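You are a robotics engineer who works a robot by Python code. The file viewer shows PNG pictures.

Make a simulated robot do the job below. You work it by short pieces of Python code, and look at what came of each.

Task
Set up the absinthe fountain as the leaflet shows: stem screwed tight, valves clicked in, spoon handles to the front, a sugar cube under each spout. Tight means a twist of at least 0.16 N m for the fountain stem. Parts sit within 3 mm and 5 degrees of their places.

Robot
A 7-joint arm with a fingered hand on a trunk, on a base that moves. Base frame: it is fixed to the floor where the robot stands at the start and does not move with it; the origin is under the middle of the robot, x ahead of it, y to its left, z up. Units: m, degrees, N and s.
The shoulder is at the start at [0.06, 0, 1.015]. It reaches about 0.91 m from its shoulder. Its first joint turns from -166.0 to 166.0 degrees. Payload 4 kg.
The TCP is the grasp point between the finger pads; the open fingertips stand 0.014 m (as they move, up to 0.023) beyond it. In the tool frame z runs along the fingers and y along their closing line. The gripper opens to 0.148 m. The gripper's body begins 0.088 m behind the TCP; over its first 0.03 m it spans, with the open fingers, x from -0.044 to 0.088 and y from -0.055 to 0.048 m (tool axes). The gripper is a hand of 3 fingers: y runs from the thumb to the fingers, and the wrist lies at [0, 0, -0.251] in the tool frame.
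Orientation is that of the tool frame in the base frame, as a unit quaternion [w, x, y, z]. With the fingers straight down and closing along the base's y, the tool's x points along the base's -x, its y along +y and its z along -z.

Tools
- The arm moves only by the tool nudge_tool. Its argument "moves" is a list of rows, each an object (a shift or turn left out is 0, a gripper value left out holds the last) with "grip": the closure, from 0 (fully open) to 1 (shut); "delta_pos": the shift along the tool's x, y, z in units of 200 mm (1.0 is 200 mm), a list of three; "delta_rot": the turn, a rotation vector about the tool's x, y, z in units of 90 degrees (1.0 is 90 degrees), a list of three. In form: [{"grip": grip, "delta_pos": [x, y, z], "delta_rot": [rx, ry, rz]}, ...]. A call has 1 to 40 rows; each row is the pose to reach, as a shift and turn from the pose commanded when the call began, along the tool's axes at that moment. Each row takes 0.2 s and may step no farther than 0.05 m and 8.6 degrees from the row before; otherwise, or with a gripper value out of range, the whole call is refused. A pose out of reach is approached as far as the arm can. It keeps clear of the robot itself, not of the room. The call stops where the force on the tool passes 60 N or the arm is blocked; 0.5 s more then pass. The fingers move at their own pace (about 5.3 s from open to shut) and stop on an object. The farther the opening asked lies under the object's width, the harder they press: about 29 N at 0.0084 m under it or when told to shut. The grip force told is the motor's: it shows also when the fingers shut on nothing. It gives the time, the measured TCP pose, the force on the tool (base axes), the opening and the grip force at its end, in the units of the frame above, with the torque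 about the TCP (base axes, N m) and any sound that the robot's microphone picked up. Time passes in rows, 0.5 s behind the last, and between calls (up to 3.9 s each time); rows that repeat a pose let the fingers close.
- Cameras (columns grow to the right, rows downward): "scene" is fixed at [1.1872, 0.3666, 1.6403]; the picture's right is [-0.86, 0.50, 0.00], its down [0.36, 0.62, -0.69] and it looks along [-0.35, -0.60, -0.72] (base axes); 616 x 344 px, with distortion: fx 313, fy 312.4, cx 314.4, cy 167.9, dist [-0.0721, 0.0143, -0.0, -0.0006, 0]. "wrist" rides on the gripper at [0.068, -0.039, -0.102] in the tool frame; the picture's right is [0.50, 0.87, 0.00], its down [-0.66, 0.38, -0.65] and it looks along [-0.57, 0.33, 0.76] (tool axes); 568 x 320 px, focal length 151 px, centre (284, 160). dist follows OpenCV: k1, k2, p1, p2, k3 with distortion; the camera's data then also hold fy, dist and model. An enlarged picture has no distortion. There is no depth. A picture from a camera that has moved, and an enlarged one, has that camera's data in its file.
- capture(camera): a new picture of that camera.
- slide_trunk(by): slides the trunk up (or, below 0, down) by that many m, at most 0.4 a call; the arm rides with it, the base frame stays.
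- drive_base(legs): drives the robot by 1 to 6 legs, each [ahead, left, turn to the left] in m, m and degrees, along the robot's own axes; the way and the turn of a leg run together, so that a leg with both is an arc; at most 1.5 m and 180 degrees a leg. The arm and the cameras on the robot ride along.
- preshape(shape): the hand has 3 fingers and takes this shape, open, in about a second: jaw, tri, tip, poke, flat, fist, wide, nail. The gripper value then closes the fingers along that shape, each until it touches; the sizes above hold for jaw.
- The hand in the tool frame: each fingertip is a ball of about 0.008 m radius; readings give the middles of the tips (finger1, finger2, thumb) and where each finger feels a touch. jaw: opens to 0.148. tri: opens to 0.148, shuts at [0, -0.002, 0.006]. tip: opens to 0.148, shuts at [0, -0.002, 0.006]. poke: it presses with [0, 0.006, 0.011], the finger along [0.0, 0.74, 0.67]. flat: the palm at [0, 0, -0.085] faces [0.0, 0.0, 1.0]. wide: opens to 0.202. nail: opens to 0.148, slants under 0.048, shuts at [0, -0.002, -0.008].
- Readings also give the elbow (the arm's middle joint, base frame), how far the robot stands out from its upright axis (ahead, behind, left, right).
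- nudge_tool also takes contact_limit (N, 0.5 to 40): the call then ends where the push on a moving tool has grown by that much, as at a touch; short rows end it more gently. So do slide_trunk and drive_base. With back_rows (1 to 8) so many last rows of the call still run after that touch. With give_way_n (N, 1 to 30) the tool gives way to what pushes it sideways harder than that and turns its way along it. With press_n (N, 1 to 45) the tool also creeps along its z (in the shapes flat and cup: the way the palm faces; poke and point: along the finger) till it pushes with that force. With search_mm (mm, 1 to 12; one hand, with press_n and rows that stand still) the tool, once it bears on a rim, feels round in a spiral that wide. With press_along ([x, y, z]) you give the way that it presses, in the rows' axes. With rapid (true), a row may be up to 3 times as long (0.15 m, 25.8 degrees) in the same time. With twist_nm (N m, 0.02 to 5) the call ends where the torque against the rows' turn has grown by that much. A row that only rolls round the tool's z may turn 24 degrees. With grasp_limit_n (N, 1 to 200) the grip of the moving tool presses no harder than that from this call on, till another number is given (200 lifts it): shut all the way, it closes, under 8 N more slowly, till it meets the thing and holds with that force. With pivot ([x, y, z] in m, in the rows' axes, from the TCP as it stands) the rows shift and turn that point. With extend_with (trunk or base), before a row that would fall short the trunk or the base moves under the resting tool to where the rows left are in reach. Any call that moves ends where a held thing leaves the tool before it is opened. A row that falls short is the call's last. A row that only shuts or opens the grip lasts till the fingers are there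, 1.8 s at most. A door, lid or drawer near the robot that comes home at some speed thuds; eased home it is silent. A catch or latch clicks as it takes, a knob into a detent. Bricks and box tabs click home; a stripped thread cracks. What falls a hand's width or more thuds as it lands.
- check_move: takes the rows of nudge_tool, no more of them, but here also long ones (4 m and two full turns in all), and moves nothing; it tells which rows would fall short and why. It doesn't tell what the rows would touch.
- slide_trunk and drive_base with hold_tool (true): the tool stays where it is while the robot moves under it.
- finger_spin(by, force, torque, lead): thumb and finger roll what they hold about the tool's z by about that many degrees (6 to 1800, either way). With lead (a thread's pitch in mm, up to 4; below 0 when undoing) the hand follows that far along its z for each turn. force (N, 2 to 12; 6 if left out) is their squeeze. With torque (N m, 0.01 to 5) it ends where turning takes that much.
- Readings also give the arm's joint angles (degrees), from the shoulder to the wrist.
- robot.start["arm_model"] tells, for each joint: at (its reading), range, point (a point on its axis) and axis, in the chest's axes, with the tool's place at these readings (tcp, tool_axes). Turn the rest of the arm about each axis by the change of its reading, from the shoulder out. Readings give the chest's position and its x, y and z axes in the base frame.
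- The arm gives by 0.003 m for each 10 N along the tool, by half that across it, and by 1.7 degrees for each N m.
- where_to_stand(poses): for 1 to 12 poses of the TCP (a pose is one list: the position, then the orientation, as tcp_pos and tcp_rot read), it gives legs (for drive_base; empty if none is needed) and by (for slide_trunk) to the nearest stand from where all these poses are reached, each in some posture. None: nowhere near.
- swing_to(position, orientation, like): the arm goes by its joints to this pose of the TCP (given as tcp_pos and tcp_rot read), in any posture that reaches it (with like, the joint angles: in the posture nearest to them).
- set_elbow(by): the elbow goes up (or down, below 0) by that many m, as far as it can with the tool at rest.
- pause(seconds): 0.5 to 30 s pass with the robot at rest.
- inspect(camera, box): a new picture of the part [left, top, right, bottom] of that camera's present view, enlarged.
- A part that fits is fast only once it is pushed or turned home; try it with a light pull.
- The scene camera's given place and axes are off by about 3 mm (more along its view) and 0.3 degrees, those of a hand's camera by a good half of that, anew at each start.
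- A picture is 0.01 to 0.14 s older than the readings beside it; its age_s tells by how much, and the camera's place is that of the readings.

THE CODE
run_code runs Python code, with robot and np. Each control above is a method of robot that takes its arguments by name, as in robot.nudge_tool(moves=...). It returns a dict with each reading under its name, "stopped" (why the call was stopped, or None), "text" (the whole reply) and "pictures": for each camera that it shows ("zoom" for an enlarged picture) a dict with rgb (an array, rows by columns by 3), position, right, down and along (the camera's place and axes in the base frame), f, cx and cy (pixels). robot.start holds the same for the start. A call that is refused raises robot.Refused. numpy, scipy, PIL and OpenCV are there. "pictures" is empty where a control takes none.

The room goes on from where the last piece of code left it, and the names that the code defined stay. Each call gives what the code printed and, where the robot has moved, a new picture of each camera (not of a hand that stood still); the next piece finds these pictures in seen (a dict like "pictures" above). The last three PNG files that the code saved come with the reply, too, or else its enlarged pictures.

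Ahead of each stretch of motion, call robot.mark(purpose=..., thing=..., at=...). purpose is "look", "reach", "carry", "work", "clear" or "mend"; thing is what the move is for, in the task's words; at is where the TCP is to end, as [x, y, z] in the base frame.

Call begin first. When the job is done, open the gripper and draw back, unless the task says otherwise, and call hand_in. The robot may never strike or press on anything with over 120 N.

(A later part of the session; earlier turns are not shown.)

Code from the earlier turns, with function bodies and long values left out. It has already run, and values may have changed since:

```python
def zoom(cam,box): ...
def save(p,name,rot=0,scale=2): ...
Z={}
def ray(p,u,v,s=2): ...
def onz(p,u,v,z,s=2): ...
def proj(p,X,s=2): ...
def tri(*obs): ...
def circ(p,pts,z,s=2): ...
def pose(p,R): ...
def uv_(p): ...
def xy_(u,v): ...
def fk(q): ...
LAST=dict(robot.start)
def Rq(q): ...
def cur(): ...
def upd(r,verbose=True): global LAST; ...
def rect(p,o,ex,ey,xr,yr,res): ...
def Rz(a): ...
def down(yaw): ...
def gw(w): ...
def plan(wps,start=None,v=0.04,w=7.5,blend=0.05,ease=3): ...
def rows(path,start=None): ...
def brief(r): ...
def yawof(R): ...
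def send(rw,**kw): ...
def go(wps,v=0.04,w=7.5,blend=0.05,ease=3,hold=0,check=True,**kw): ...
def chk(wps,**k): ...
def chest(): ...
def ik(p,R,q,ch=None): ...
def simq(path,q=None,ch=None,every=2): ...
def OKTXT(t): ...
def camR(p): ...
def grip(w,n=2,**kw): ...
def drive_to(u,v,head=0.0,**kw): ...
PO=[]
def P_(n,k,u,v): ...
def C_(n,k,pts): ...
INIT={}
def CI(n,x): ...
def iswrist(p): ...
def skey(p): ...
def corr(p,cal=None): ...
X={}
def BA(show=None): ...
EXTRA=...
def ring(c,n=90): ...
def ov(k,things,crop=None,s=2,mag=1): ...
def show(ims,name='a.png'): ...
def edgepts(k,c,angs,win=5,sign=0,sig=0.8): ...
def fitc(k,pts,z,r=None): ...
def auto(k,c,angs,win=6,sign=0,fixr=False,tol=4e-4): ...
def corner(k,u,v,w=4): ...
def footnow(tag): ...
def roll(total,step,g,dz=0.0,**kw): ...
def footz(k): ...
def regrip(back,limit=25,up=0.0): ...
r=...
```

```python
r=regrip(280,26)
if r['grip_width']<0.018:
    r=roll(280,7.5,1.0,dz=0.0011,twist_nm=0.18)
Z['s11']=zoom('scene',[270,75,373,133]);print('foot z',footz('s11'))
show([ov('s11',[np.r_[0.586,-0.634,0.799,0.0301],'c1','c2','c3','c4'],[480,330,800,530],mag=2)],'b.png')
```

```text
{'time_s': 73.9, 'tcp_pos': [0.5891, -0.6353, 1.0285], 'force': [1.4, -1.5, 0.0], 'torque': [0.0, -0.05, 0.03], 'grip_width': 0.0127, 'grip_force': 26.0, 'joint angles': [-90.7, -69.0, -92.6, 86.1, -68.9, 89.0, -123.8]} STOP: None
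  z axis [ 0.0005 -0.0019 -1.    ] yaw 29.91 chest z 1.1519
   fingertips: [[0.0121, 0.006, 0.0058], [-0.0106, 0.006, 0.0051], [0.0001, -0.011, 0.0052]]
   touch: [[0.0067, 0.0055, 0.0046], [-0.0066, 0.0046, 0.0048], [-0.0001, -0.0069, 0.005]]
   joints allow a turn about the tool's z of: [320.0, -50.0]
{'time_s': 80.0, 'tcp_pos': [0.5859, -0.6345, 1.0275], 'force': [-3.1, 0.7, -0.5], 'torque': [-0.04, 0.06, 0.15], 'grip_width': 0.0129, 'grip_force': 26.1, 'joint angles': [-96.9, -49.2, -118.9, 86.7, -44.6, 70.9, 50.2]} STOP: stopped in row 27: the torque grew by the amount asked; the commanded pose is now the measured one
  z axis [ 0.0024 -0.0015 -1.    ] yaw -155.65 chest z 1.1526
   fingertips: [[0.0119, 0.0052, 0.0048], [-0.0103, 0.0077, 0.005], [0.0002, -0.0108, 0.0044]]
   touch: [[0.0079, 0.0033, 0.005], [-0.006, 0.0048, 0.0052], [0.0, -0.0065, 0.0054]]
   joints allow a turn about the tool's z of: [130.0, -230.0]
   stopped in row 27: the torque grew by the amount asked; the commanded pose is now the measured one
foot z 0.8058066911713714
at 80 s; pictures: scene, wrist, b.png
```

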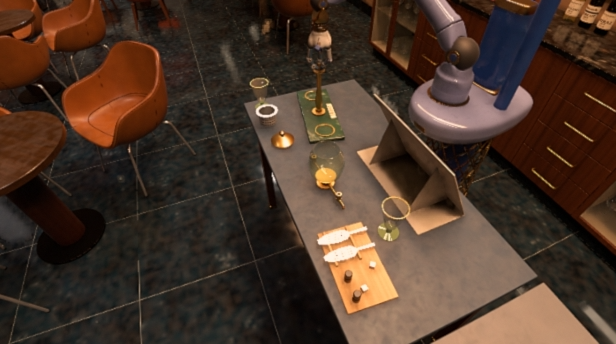

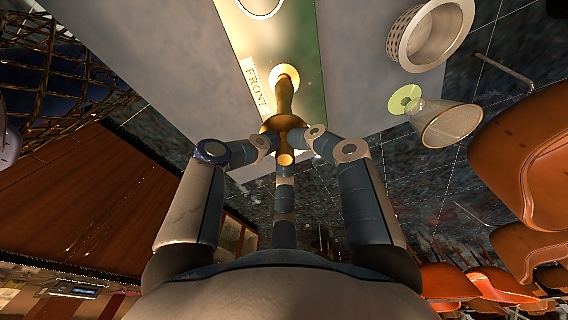

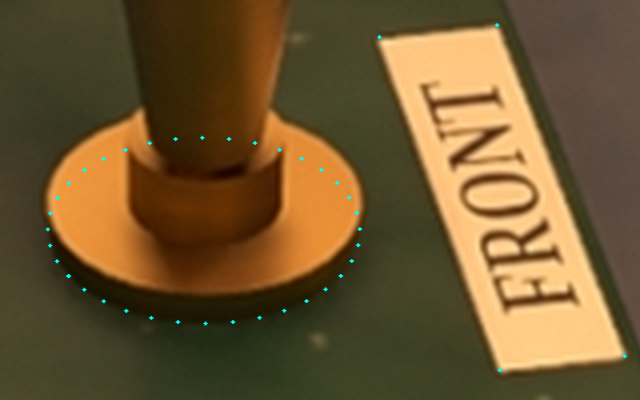

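```python
Z['w12g']=zoom('wrist',[370,0,500,155]);Z['w12']=zoom('wrist',[215,45,355,125])
rw=[dict(grip=1.0,delta_rot=[0,0,a/90]) for a in (1.5,3,4.5,6,6)]
r=send(rw);print(r['text'])
save(Z['w12g'],'a.png');save(Z['w12'],'b.png',scale=1)
```

```text
{'time_s': 82.3, 'tcp_pos': [0.5859, -0.6342, 1.0275], 'force': [0.6, 0.7, 1.1], 'torque': [0.02, -0.04, 0.28], 'grip_width': 0.0129, 'grip_force': 26.2, 'joint angles': [-97.3, -48.5, -119.8, 86.9, -43.8, 70.3, 55.2]} STOP: None
  z axis [ 0.002   0.0003 -1.    ] yaw -161.13 chest z 1.1526
   fingertips: [[0.0119, 0.0052, 0.0048], [-0.0103, 0.0077, 0.005], [0.0002, -0.0108, 0.0044]]
   touch: [[0.0082, 0.0031, 0.0046], [-0.0056, 0.0046, 0.0056], [0.0, -0.0069, 0.0031]]
   joints allow a turn about the tool's z of: [130.0, -240.0]
time_s: 82.3
tcp_pos: [0.5859, -0.6342, 1.0275]
tcp_rot: [0.0, 0.987, 0.164, 0.001]
force: [0.6, 0.7, 1.1]
torque: [0.02, -0.04, 0.28]
grip_width: 0.0129
grip_force: 26.2
shape: jaw
fingertips: [[0.0119, 0.0052, 0.0048], [-0.0103, 0.0077, 0.005], [0.0002, -0.0108, 0.0044]]
touch: [[0.0082, 0.0031, 0.0046], [-0.0056, 0.0046, 0.0056], [0.0, -0.0069, 0.0031]]
joint angles: [-97.3, -48.5, -119.8, 86.9, -43.8, 70.3, 55.2]
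elbow: [0.289, -0.5213, 1.3611]
joints allow a turn about the tool's z of: [130.0, -240.0]
trunk travel left (down, up): [-0.588, 0.002]
robot x, y, heading: [0.1692, -0.2643, -0.3]
stands out: [0.497, 0.32, 0.312, 0.418]
chest position: [0.1665, -0.263, 1.1526]
chest axes: [[1.0, -0.0026, 0.0], [0.0026, 1.0, 0.0], [0.0, 0.0, 1.0]]
at 82 s; pictures: scene, wrist, a.png, b.png
```

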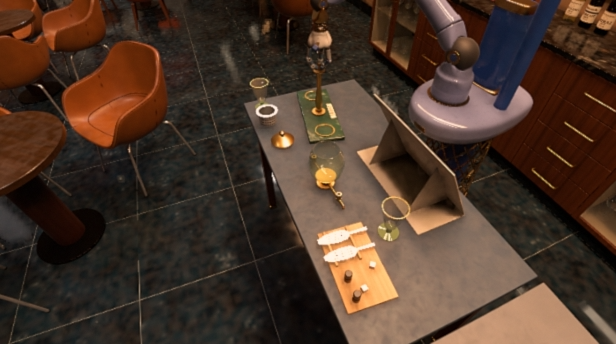

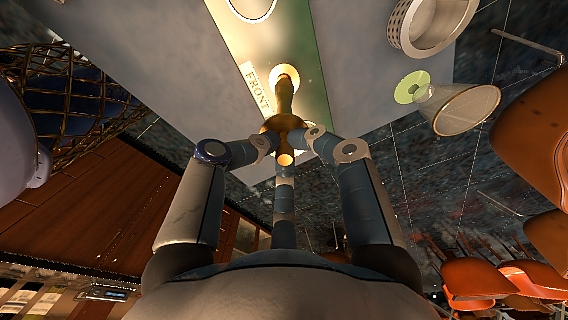

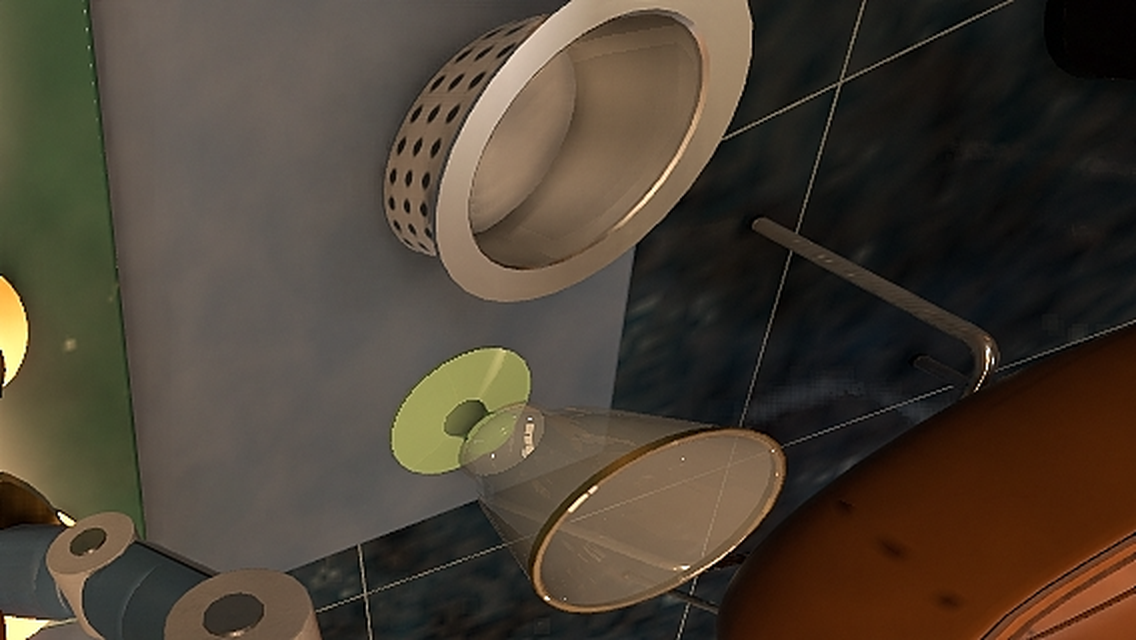

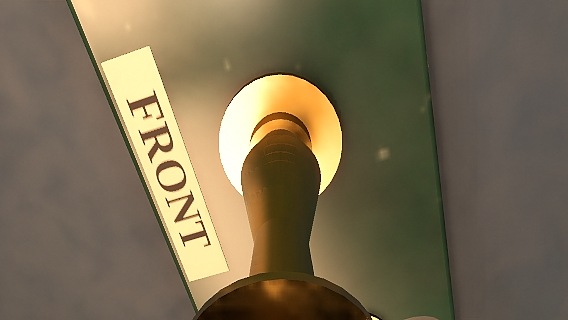

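```python
def autolabel(k,names=('c1','c2','c3','c4')):
    for n in names:
        u,v=proj(corr(Z[k]),X[n]);c=corner(k,u,v,5);c=corner(k,*c,3);P_(n,k,*c);print(n,np.round(c-[u,v],1),end='; ')
    print()
autolabel('w12');autolabel('w8');autolabel('w9',('c1','c2','c3'))
C_('g1rim','w12g',[(786,462),(735,428),(531,578),(582,613),(700,569),(620,462)]);C_('g1foot','w12g',[(391,440),(500,348),(531,378),(425,474)]);C_('bask','w12g',[(436,225),(510,301),(752,30),(660,222),(500,65)])
C_('bask','w5b',[(261,45),(505,317),(584,228),(350,238),(530,75)])
CI('ringR',[.541,-.76,.803,.0417]);CI('ringL',[.631,-.508,.803,.0417])
C_('ringR','base',[(418,130),(621,122),(520,70),(520,185)]);C_('ringL','base',[(539,540),(770,538),(654,465),(655,614)])
CI('footF',[.586,-.634,.8058,.0301])
for k,y in (('w12',-155.6),):
    c,g=auto(k,INIT['footF'],np.arange(-115,116,23)+y+210,win=8,sign=-1);C_('footF',k,g)
c,g=auto('s11',INIT['footF'],np.arange(-40,161,25),win=4,sign=-1);C_('footF','s11',g)
EXTRA+=[lambda Y:(Y['footF'][:2]-Y['stud'][:2])/2e-4]
BA(['stud','footF','c1','c2','c3','c4','g1rim','g1foot','bask','foot0','disc0','stemtop0'])
save(Z['w9u'],'a.png');save(Z['w10u'],'b.png');show([ov('w10p',[INIT['ringR'],INIT['ringL'],'c1','c2'])],'c.png')
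```

```text
c1 [-6.3 -6.9]; c2 [-0.5 -8.9]; c3 [-0.9 -8.5]; c4 [-4.8  0.2]; 
c1 [5.1 0.7]; c2 [ 1.  -5.7]; c3 [ 1.4 -5.1]; c4 [0. 0.]; 
c1 [-0.9  1.9]; c2 [-3.5  0.6]; c3 [-0.4  0.3]; 
big c1 w12 [2.7868 0.5605]
big c4 w12 [ 1.2889 -6.4687]
scene [-0.0335 -1.8493 -4.095   0.5144 -0.8968 -0.3561] wrist [ 0.2676 -0.8133  0.0763 -2.0169  1.1051 -1.1168]
stud [ 0.5861 -0.6338  0.816 ] sd mm [0.5 0.5 1.8]
footF [ 0.586  -0.6338  0.8054  0.0301] sd mm [0.4 0.5 1.8 0.1]
c1 [ 0.5009 -0.6618  0.7997] sd mm [0.5 0.5 1.8]
c2 [ 0.5238 -0.6702  0.7997] sd mm [0.5 0.5 1.8]
c3 [ 0.5609 -0.5663  0.7996] sd mm [0.4 0.4 1.8]
c4 [ 0.5381 -0.558   0.7998] sd mm [0.4 0.4 1.8]
g1rim [ 0.781  -0.8288  0.9084  0.0407] sd mm [0.8 0.8 1.8 0.1]
g1foot [ 0.781  -0.8288  0.7813  0.0341] sd mm [0.8 0.8 1.9 0.2]
bask [ 0.8054 -0.7063  0.8417  0.0472] sd mm [0.7 0.6 1.8 0.1]
foot0 [ 0.3862 -0.4211  0.7857  0.0301] sd mm [0.5 0.5 1.8 0.1]
disc0 [ 0.3862 -0.4211  0.9888  0.024 ] sd mm [0.5 0.5 1.7 0.1]
stemtop0 [ 0.3862 -0.4213  1.0188] sd mm [0.5 0.5 1.7]
at 82 s; pictures: a.png, b.png, c.png
```

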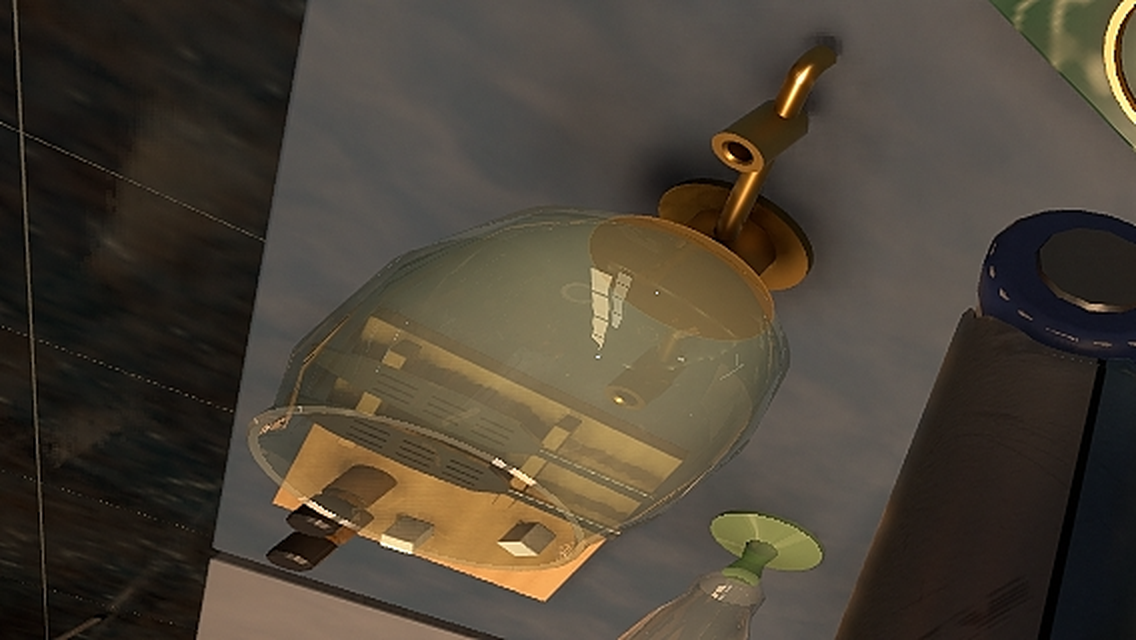

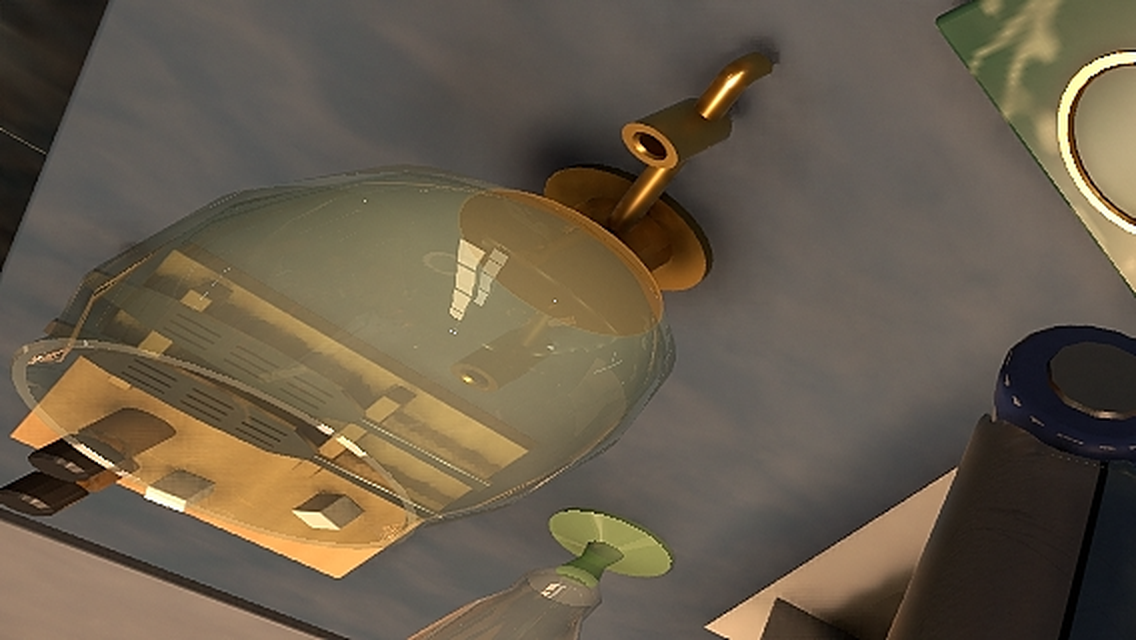

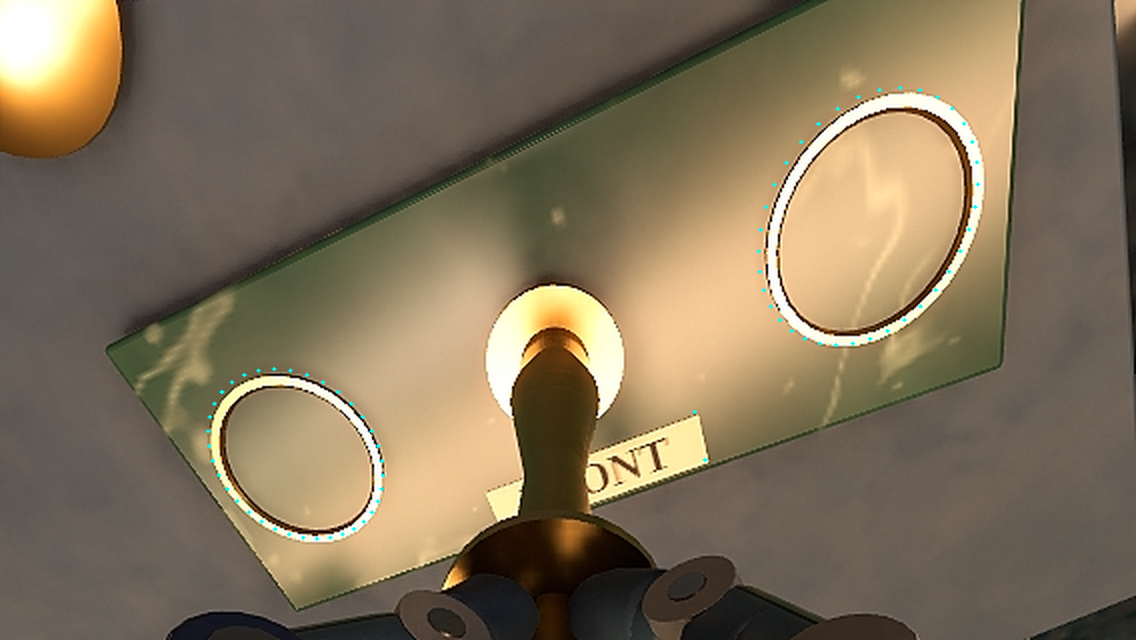

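```python
PO[:]=[o for o in PO if not(o[1] in('w12','w8') and o[0] in('c1','c4'))]
P_('c1','w10p',709,463);P_('c2','w10p',699,414);P_('c3','w10p',485,492)
C_('ringR','w10p',[(767,255),(984,180),(906,93),(842,346)]);C_('ringL','w10p',[(211,440),(383,472),(277,375),(318,542)])
P_('skA0','urn',443,197);P_('skA0','w9u',738,152);P_('skA0','w10u',650,145)
P_('skB0','urn',668,535);P_('skB0','w9u',624,397);P_('skB0','w10u',474,378)
CI('urim0',[.773,-.267,.945,.046]);C_('urim0','urn',[(432,137),(684,137),(558,51),(558,222)]);C_('urim0','w9u',[(247,435),(310,404),(585,545),(520,569),(330,521),(480,450)]);C_('urim0','w10u',[(12,365),(65,338),(416,520),(350,547),(100,464)])
CI('ufoot0',[.773,-.267,.785,.032]);C_('ufoot0','urn',[(467,432),(627,430),(548,485),(490,470)]);C_('ufoot0','w9u',[(658,210),(700,184),(808,265),(780,290)]);C_('ufoot0','w10u',[(545,188),(585,169),(707,265),(675,291)])
CI('g2foot',[.709,.015,.781,.034]);C_('g2foot','gl2',[(447,478),(699,505),(590,597),(520,386),(490,555)]);C_('g2foot','w9u',[(710,525),(745,512),(822,554),(792,571)]);C_('g2foot','w10u',[(549,523),(585,510),(672,562),(640,577)])
CI('g2rim',[.709,.015,.908,.0407]);C_('g2rim','gl2',[(495,185),(827,235),(630,79),(690,343)])
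EXTRA+=[lambda Y:(Y['urim0'][:2]-Y['ufoot0'][:2])/2e-4,lambda Y:((Y['skA0']+Y['skB0'])[:2]/2-Y['ufoot0'][:2])/2e-4,lambda Y:(Y['skA0'][2]-Y['skB0'][2])/2e-4,
 lambda Y:(Y['g2rim'][:2]-Y['g2foot'][:2])/2e-4,lambda Y:(Y['g2rim'][2]-Y['g1rim'][2])/2e-4,lambda Y:(Y['g2foot'][2]-Y['g1foot'][2])/2e-4,lambda Y:(Y['ringR'][2]-Y['ringL'][2])/1e-4]
BA(['stud','ringR','ringL','skA0','skB0','urim0','ufoot0','g2rim','g2foot'])
def az(d): return float(np.degrees(np.arctan2(d[1],d[0])))
print('plinth az',az(X['ringL']-X['ringR']),np.linalg.norm((X['ringL']-X['ringR'])[:2])/2,(X['ringL']+X['ringR'])/2,'urn az',az(X['skB0']-X['skA0']),np.linalg.norm(X['skB0']-X['skA0'])/2)
U0=X['urim0'];show([ov('w9u',[np.r_[U0[:2],U0[2]-d,r_] for d,r_ in [(0.02,0.053),(0.045,0.060),(0.07,0.0615),(0.10,0.055)]],[200,150,850,600],mag=1.5)])
```

```text
big urim0 w9u [-0.4323  1.4533  0.7659 -1.0993  3.9281  0.0193]
scene [-0.9045  0.4109 -2.702   2.8867 -0.3916  0.0965] wrist [ 0.0094 -0.4221 -0.42   -1.4812  1.2886 -1.4163]
stud [ 0.5859 -0.634   0.817 ] sd mm [0.4 0.5 1.7]
ringR [ 0.5398 -0.7615  0.8028  0.0414] sd mm [0.6 0.7 1.7 0.2]
ringL [ 0.6309 -0.5066  0.8028  0.0415] sd mm [0.5 0.5 1.7 0.2]
skA0 [ 0.764  -0.3683  0.8259] sd mm [0.6 0.7 1.7]
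skB0 [ 0.7826 -0.1687  0.8259] sd mm [0.8 0.9 1.7]
urim0 [ 0.7732 -0.2685  0.945   0.0458] sd mm [0.6 0.7 1.7 0.2]
ufoot0 [ 0.7732 -0.2685  0.785   0.0322] sd mm [0.6 0.7 1.7 0.2]
g2rim [0.7087 0.0131 0.9096 0.0406] sd mm [0.9 1.  1.7 0.2]
g2foot [0.7087 0.013  0.7829 0.0341] sd mm [0.9 1.  1.7 0.2]
plinth az 70.32301694725182 0.1353568887963427 [ 0.5854 -0.634   0.8028  0.0415] urn az 84.69309244629582 0.10022104620779089
at 82 s; pictures: a.png
```

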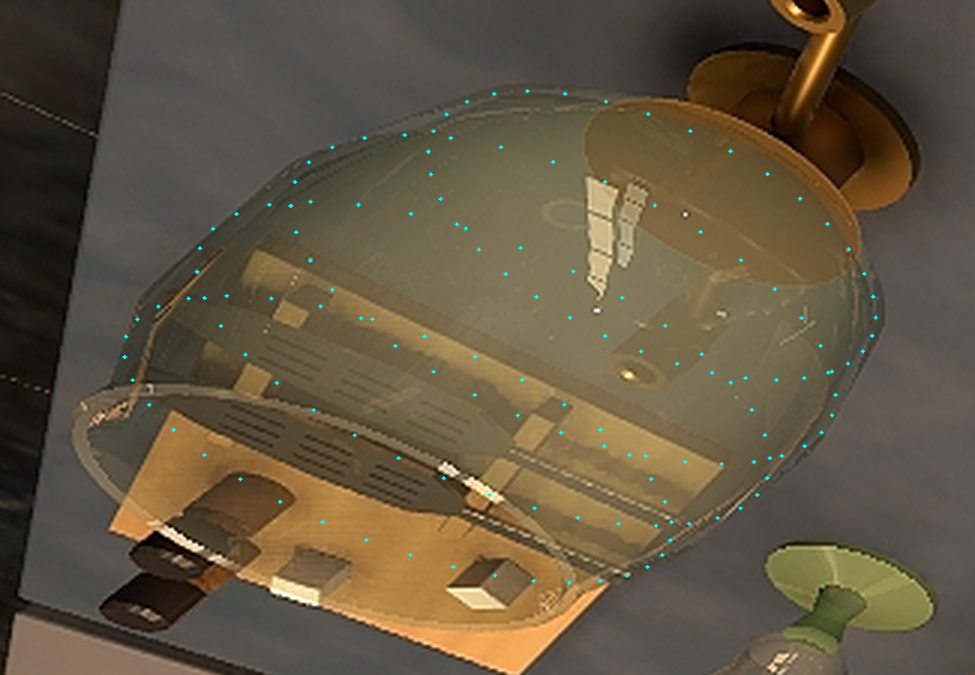

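```python
robot.mark(purpose='clear',thing='fountain stem',at=[0.6,-0.61,1.125])
p,R=cur()
path=[(p,R,gw(0.028))]+plan([(p+[0,0,0.04],R,gw(0.028)),([0.60,-0.61,1.125],R,0.0)],v=0.025,blend=0.02)
r=send(rows(path))
qa=np.array(r['joint angles']);tg=np.r_[X['urim0'][:2],1.11]
qb,e=ik(tg,down(-180),[0,40,0,60,0,80,90]);print(qb,e)
cp,cR=chest()
for s in np.linspace(0,1,9):
    a,b,pts=fk(qa+(qb-qa)*s);print(round(s,2),cp+cR@a,b[:,2],cp+cR@pts[3])
```

```text
{'time_s': 85.2, 'tcp_pos': [0.5998, -0.6112, 1.1232], 'force': [0.8, 0.9, 0.3], 'torque': [0.02, -0.03, -0.01], 'grip_width': 0.1415, 'grip_force': 0.0, 'joint angles': [-99.1, -42.3, -114.8, 79.2, -38.2, 82.0, 54.7]} STOP: None
  z axis [ 0.0003 -0.002  -1.    ] yaw -161.58 chest z 1.1526
   fingertips: [[0.071, 0.0409, 0.0054], [-0.0708, 0.0406, 0.0058], [-0.0001, -0.0815, 0.0067]]
   joints allow a turn about the tool's z of: [130.0, -240.0]
[ 0.3827 35.3153 -0.0168 69.1905  0.014  75.496  89.4478] 0.017348817394920245
0.0 [ 0.6002 -0.6091  1.1242] [-0.0002 -0.0019 -1.    ] [ 0.2963 -0.4931  1.3915]
0.12 [ 0.6011 -0.5972  1.2457] [ 0.2126 -0.0954 -0.9725] [ 0.2511 -0.4521  1.4328]
0.25 [ 0.6017 -0.5546  1.344 ] [ 0.3513 -0.2022 -0.9142] [ 0.2263 -0.397   1.4639]
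0.38 [ 0.616  -0.4895  1.4025] [ 0.4185 -0.2896 -0.8608] [ 0.2259 -0.3376  1.4831]
0.5 [ 0.6485 -0.4186  1.4125] [ 0.4242 -0.3405 -0.8391] [ 0.2493 -0.284   1.49  ]
0.62 [ 0.6927 -0.3579  1.3745] [ 0.3752 -0.3471 -0.8595] [ 0.2919 -0.2456  1.4846]
0.75 [ 0.7349 -0.3154  1.2989] [ 0.277  -0.3007 -0.9126] [ 0.3459 -0.2285  1.4678]
0.88 [ 0.763  -0.2885  1.2036] [ 0.1422 -0.1885 -0.9717] [ 0.402  -0.2355  1.4411]
1.0 [ 0.7732 -0.2685  1.11  ] [-0.     -0.0001 -1.    ] [ 0.451  -0.2653  1.4064]
at 85 s; pictures: scene, wrist
```

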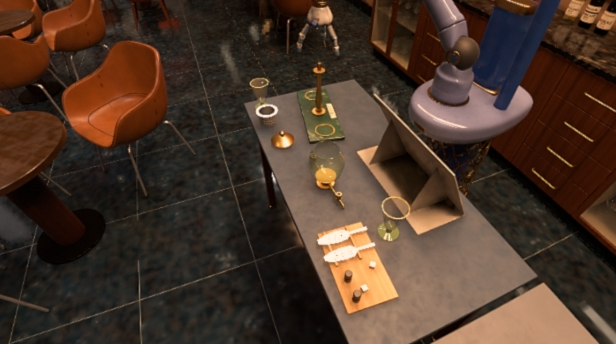

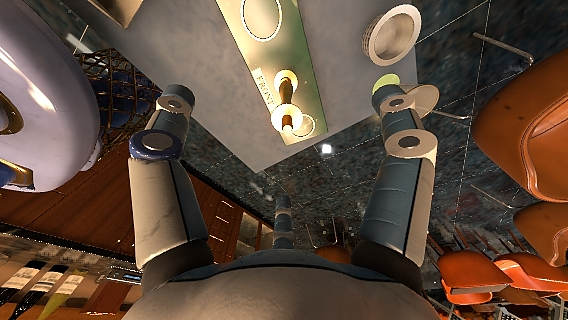

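```python
Z['w13']=zoom('wrist',[230,62,345,142]);Z['s13']=zoom('scene',[268,58,371,120])
robot.mark(purpose='reach',thing='urn',at=[0.773,-0.269,0.90])
try:
    ps=pose(np.r_[X['urim0'][:2],1.09],down(-180))
    r=robot.swing_to(position=ps[:3],orientation=ps[3:],like=[float(x) for x in qb]);upd(r,False);brief(r)
except robot.Refused as e: print('refused',e)
show([ov('w13',[np.r_[X['stud'][:2],1.009,0.024],np.r_[X['stud'][:2],1.039]],[300,0,850,640]),ov('s13',[np.r_[X['stud'][:2],1.009,0.024],np.r_[X['stud'][:2],1.039]],[480,0,750,250],mag=2.5)])
```

```text
{'time_s': 89.0, 'tcp_pos': [0.7741, -0.268, 1.0904], 'force': [-0.2, 0.5, -0.4], 'torque': [0.01, 0.02, 0.02], 'grip_width': 0.1458, 'grip_force': 0.1, 'joint angles': [-0.4, 35.8, -0.9, 72.0, 0.4, 72.0, 89.5]} STOP: None
  z axis [ 0.004 -0.002 -1.   ] yaw 179.89 chest z 1.1525
   fingertips: [[0.072, 0.0412, 0.0049], [-0.0708, 0.0406, 0.0058], [0.0005, -0.0824, 0.0063]]
at 89 s; pictures: scene, wrist, a.png
```

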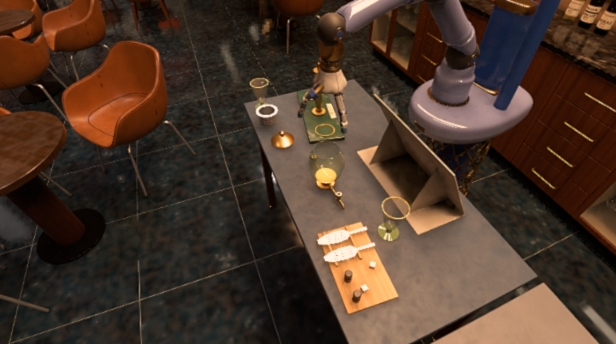

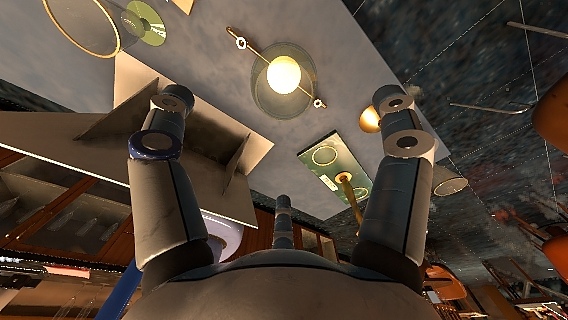

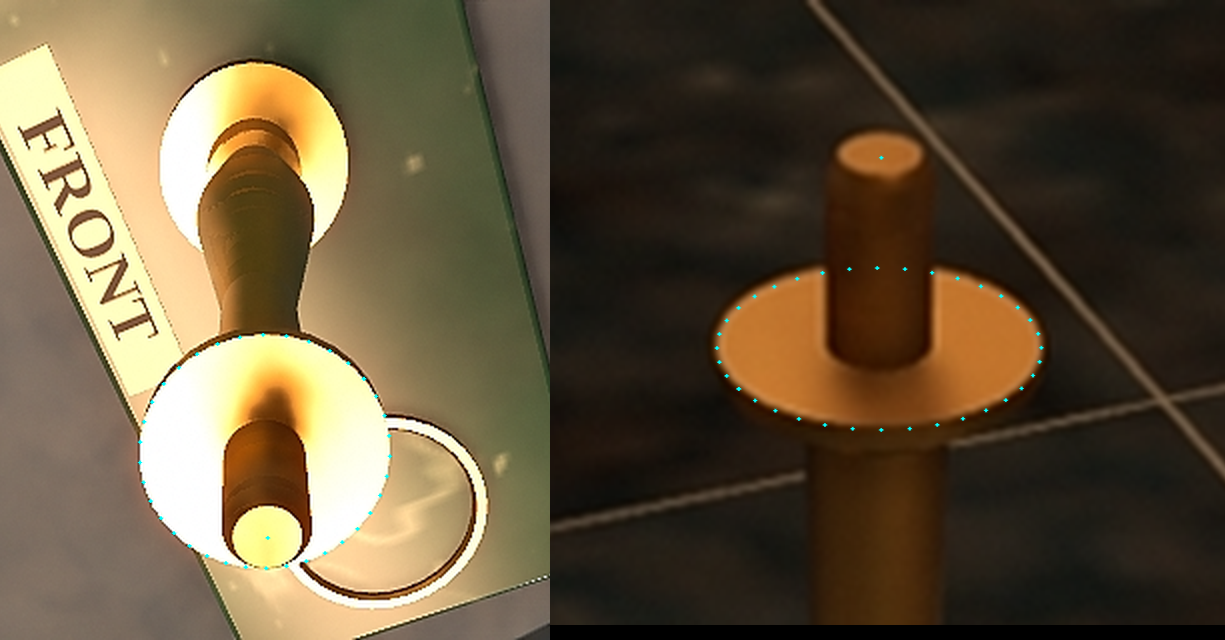

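```python
P_('pinF','w13',567,537);P_('pinF','s13',480+(880-550)/2.5,154/2.5)
Z['w14']=zoom('wrist',[205,18,355,125]);Z['w14g']=zoom('wrist',[35,0,200,75])
im=ov('w14',['urim0','skA0','skB0'])
c,g=auto('w14',X['urim0'],np.arange(0,360,15),win=4);print(c,len(g),X['urim0'])
show([im])
if np.linalg.norm(c[:2]-X['urim0'][:2])<0.004:
    r=go([(np.r_[X['urim0'][:2],0.901],down(-180),0.0)],v=0.03)
```

```text
[ 0.7744 -0.2678  0.945   0.0457] 22 [ 0.7732 -0.2685  0.945   0.0458]
{'time_s': 91.1, 'tcp_pos': [0.7729, -0.2677, 0.8986], 'force': [0.1, 0.3, 0.0], 'torque': [-0.02, 0.0, 0.01], 'grip_width': 0.1458, 'grip_force': 0.0, 'joint angles': [-0.7, 50.0, -1.6, 82.2, 1.8, 48.0, 88.4]} STOP: None
  z axis [-0.004  0.002 -1.   ] yaw 179.89 chest z 1.1525
   fingertips: [[0.072, 0.0412, 0.0049], [-0.0708, 0.0406, 0.0058], [0.0005, -0.0824, 0.0063]]
   joints allow a turn about the tool's z of: [120.0, -300.0]
at 91 s; pictures: scene, wrist, a.png
```

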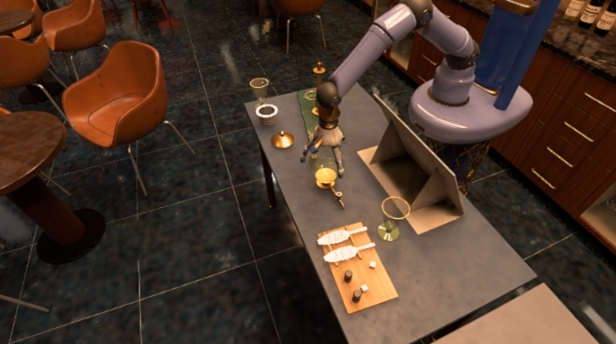

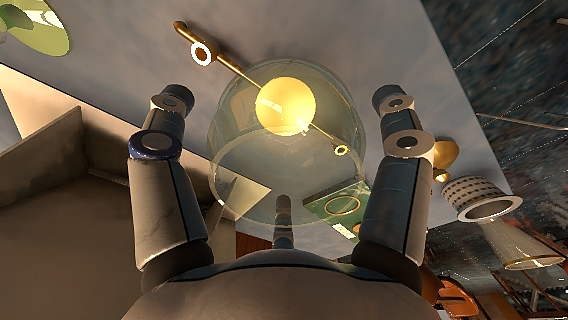

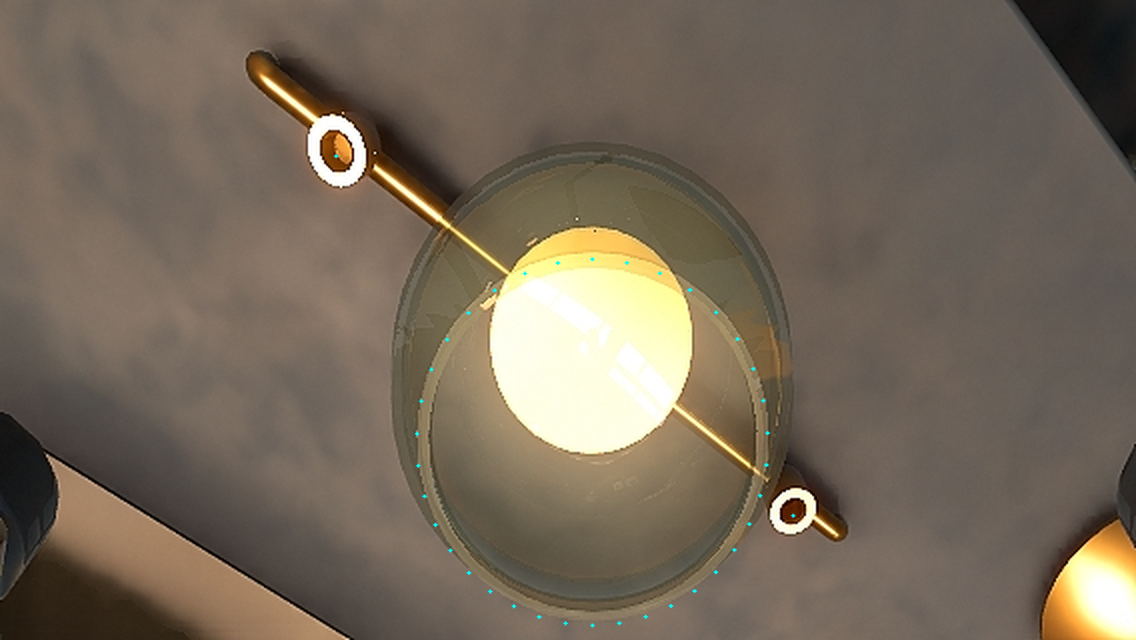

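```python
P_('skB0','w14',338,151);P_('skA0','w14',793,511)
Z['w15']=zoom('wrist',[160,15,380,170]);Z['w15b']=zoom('wrist',[420,120,568,290]);S15=dict(LAST)
r=send([dict(grip=gw(0.130)),dict(grip=gw(0.105)),dict(grip=gw(0.105)),dict(grip=gw(0.105))],grasp_limit_n=15)
Z['w16']=zoom('wrist',[160,15,380,170])
save(Z['w15'],'a.png');save(Z['w16'],'b.png',scale=1)
```

```text
{'time_s': 93.0, 'tcp_pos': [0.7722, -0.2687, 0.8994], 'force': [1.4, -2.9, 0.6], 'torque': [-0.02, 0.0, 0.03], 'grip_width': 0.1182, 'grip_force': 15.0, 'joint angles': [-0.7, 49.9, -1.6, 82.3, 1.8, 47.9, 88.4]} STOP: None
  z axis [-0.002  0.002 -1.   ] yaw -180.0 chest z 1.1525
   mean force: [0.67, -0.75, -0.03]
   fingertips: [[0.0578, 0.0335, 0.007], [-0.0552, 0.0325, 0.0071], [0.0, -0.0653, 0.0077]]
   touch: [[0.0526, 0.0311, 0.0079], [-0.0509, 0.028, 0.0081], [0.0011, -0.0588, 0.0072]]
   joints allow a turn about the tool's z of: [120.0, -300.0]
at 93 s; pictures: scene, wrist, a.png, b.png
```

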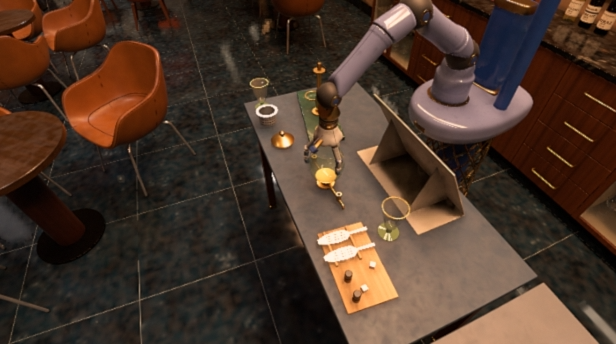

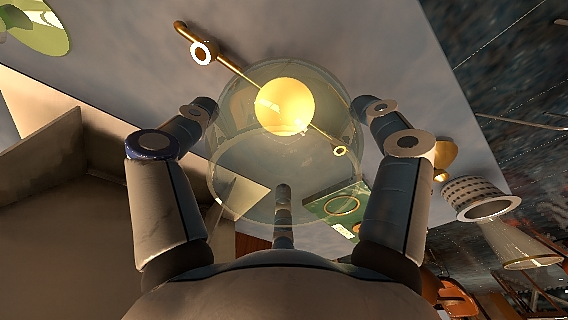

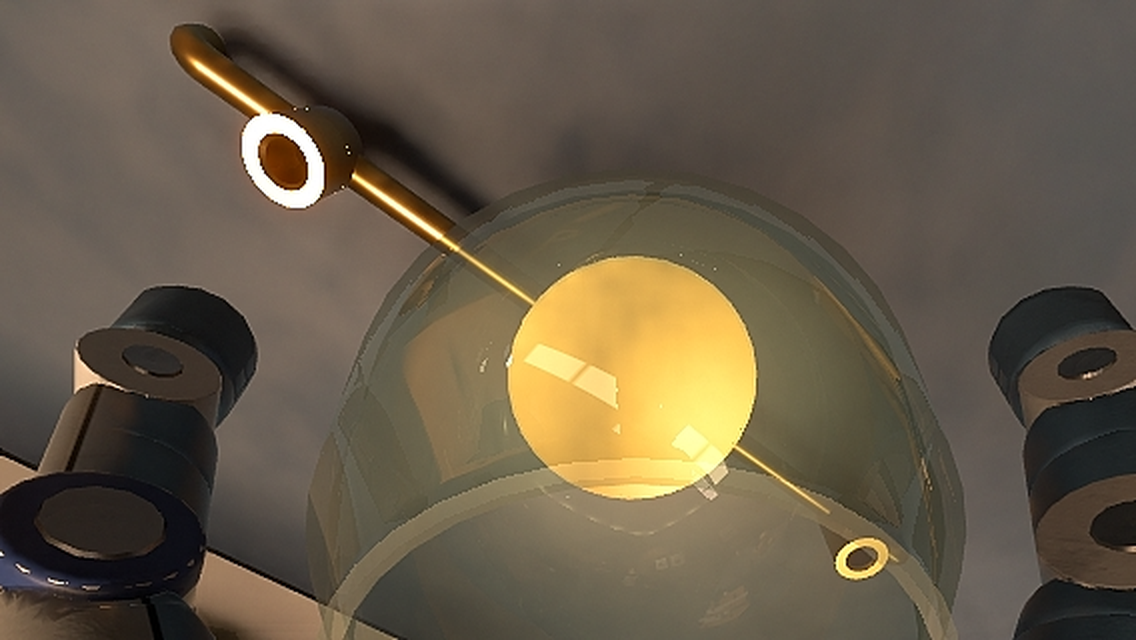

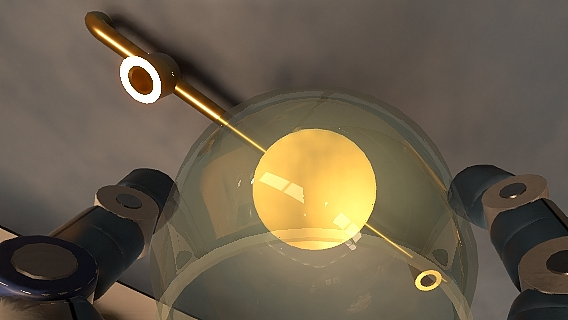

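```python
P_('skB0','w15',283,160);P_('skA0','w15',861,559)
EXTRA+=[lambda Y:((Y['ringL']+Y['ringR'])[:2]/2-Y['stud'][:2])/2e-4]
BA(['stud','pinF','ringR','ringL','skA0','skB0','urim0','ufoot0'])
AZ=az(X['ringL']-X['ringR']);dy=AZ-az(X['skB0']-X['skA0']);print(AZ,dy)
PIN=X['pinF'].copy()
robot.mark(purpose='carry',thing='urn',at=[0.586,-0.634,1.129])
p,R=cur();Ru=down(-180+dy)
r=go([(p+[0,0,0.07],down(-180),None),([0.72,-0.39,1.19],down(-180+dy/2),None),(np.r_[PIN[:2],1.178],Ru,None)],v=0.028,blend=0.06,ease=4,hold=1)
Z['w17']=zoom('wrist',[160,15,380,170]);Z['s17']=zoom('scene',[255,25,385,110])
save(Z['w17'],'a.png');save(Z['s17'],'b.png')
```

```text
big urim0 w9u [-0.4465  1.4329  0.8264 -1.0778  3.9096 -0.0087]
scene [-1.9713  1.189  -3.6031  3.1072  0.2794  0.3318] wrist [ 0.0417 -0.3312 -0.4767 -1.5563  1.2356 -1.0723]
stud [ 0.5858 -0.6339  0.8168] sd mm [0.4 0.5 1.7]
pinF [ 0.5863 -0.6337  1.0397] sd mm [1.  1.3 2. ]
ringR [ 0.54   -0.7614  0.8026  0.0414] sd mm [0.5 0.7 1.7 0.2]
ringL [ 0.6313 -0.5064  0.8026  0.0415] sd mm [0.4 0.4 1.7 0.2]
skA0 [ 0.7644 -0.3678  0.8253] sd mm [0.5 0.5 1.7]
skB0 [ 0.7832 -0.1688  0.8254] sd mm [0.6 0.6 1.7]
urim0 [ 0.7737 -0.2682  0.9448  0.0459] sd mm [0.5 0.5 1.7 0.1]
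ufoot0 [ 0.7737 -0.2682  0.7846  0.0322] sd mm [0.5 0.5 1.7 0.2]
70.29327077742677 -14.325863214409367
{'time_s': 99.1, 'tcp_pos': [0.5868, -0.6348, 1.1803], 'force': [0.5, 0.1, -7.6], 'torque': [0.01, 0.03, 0.02], 'grip_width': 0.1164, 'grip_force': 15.2, 'joint angles': [37.5, 28.5, -13.0, 68.6, 6.2, 83.8, 54.3]} STOP: None
  z axis [-0.0017  0.0022 -1.    ] yaw 165.98 chest z 1.153
   fingertips: [[0.0571, 0.0336, 0.0073], [-0.0552, 0.0325, 0.0071], [0.0, -0.0653, 0.0077]]
   touch: [[0.0524, 0.031, 0.0074], [-0.0512, 0.0283, 0.0081], [0.0016, -0.0615, 0.0081]]
   joints allow a turn about the tool's z of: [130.0, -240.0]
at 99 s; pictures: scene, wrist, a.png, b.png
```

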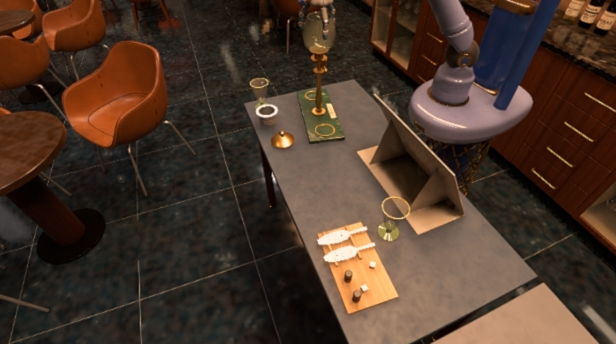

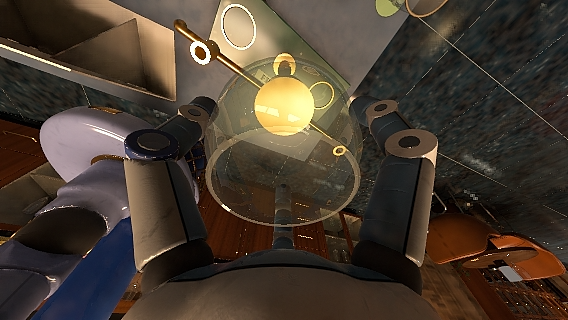

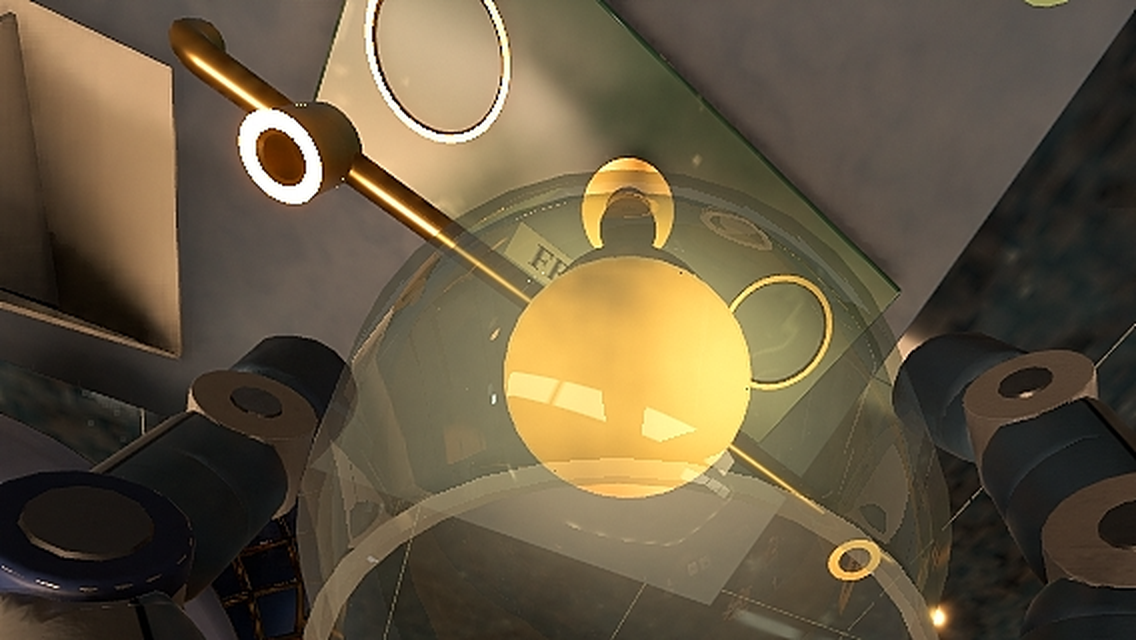

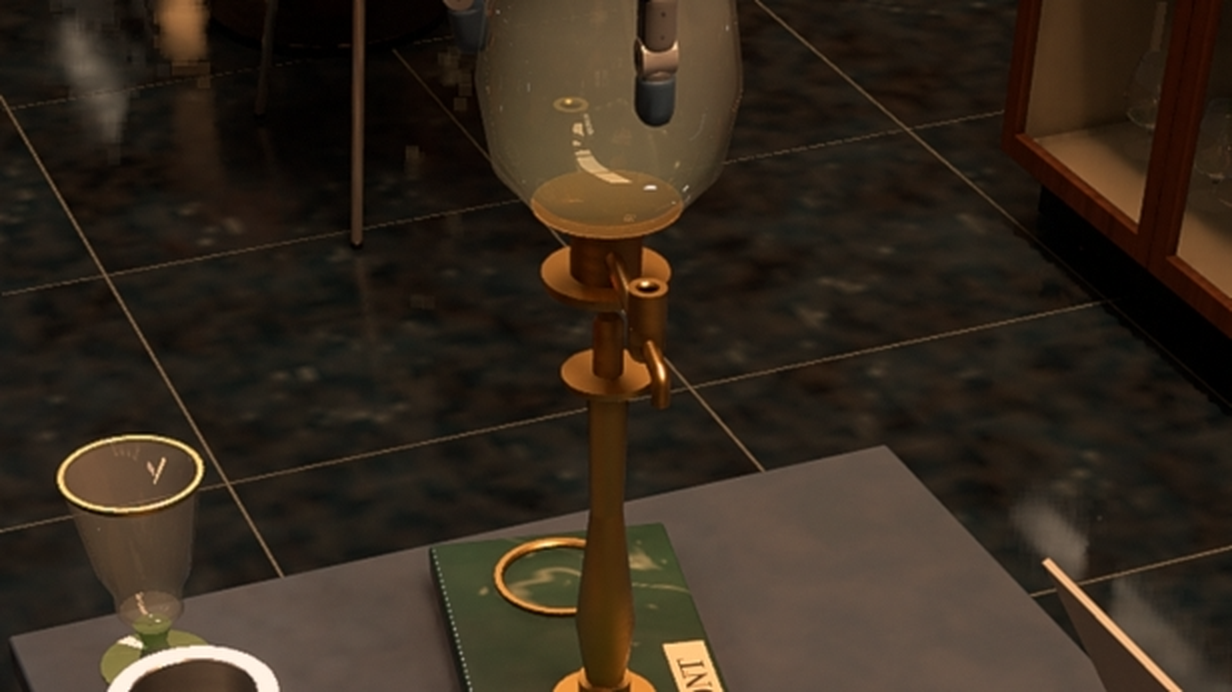

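```python
C_('ringL','w17',[(366,25),(511,62),(451,143),(490,0)]);C_('ringR','w17',[(832,322),(787,275),(767,390)]);C_('footF','w17',[(582,210),(674,210),(628,157)])
P_('skB1','w17',280,156);P_('skA1','w17',854,560);P_('skB1','s17',648,286);P_('skA1','s17',571,103.5)
EXTRA+=[lambda Y:(np.linalg.norm(Y['skA1']-Y['skB1'])-0.2)/2e-4,lambda Y:(Y['pinF'][:2]-Y['stud'][:2])/3e-4]
BA(['pinF','skA1','skB1'])
m=(X['skA1']+X['skB1'])/2;print('mid-pin',(m-X['pinF'])*1000,'az',az(X['skB1']-X['skA1']),AZ)
print(proj(corr(Z['s17']),[m[0],m[1],m[2]-0.041]),proj(corr(Z['s17']),X['pinF']))
```

```text
big urim0 w9u [-0.4193  1.4367  0.8022 -1.0848  3.9212 -0.009 ]
scene [-1.7457  0.8928 -3.1615  2.9354  0.124   0.6725] wrist [ 0.104  -0.2921 -0.3834 -1.567   1.1275 -1.0005]
pinF [ 0.5859 -0.6339  1.0393] sd mm [0.4 0.4 1.7]
skA1 [ 0.5533 -0.7272  1.1059] sd mm [0.6 0.5 1.7]
skB1 [ 0.6221 -0.5394  1.1058] sd mm [0.5 0.5 1.7]
mid-pin [ 1.83    0.6133 66.575 ] az 69.87223298781807 70.29327077742677
[606.6728 270.1049] [608.6482 317.0135]
at 99 s; pictures: none, as the robot has not moved
```

```python
p,R=cur();d=np.array([-0.0017,-0.0006,0]);R2=Rz(0.42)*R
r=go([(p+d+[0,0,-0.010],R2,None),(p+d+[0,0,-0.057],R2,None)],v=0.004,blend=0.003,ease=1,contact_limit=6)
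print(p[2]-r['tcp_pos'][2])
Z['w18']=zoom('wrist',[160,15,380,170]);Z['s18']=zoom('scene',[255,25,385,110])
save(Z['w18'],'a.png');show([ov('s18',[],[450,0,800,500],mag=2)],'b.png')
```

```text
{'time_s': 102.7, 'tcp_pos': [0.5854, -0.6343, 1.1302], 'force': [0.6, -0.2, -4.2], 'torque': [0.06, 0.05, 0.01], 'grip_width': 0.1158, 'grip_force': 14.6, 'joint angles': [37.2, 29.4, -13.1, 76.1, 6.6, 75.6, 53.6]} STOP: stopped in row 15: the force on the tool changed by as much as was asked; the commanded pose now lies on the row's line, as far along as the tool got
  z axis [-0.0035  0.0045 -1.    ] yaw 165.98 chest z 1.1529
   fingertips: [[0.0562, 0.0334, 0.006], [-0.0552, 0.0325, 0.0071], [0.0, -0.0653, 0.0077]]
   touch: [[0.0529, 0.0311, 0.0063], [-0.0513, 0.028, 0.0074], [0.0014, -0.0612, 0.0075]]
   joints allow a turn about the tool's z of: [150.0, -260.0]
   stopped in row 15: the force on the tool changed by as much as was asked; the commanded pose now lies on the row's line, as far along as the tool got
0.05009999999999981
at 103 s; pictures: scene, wrist, a.png, b.png
```

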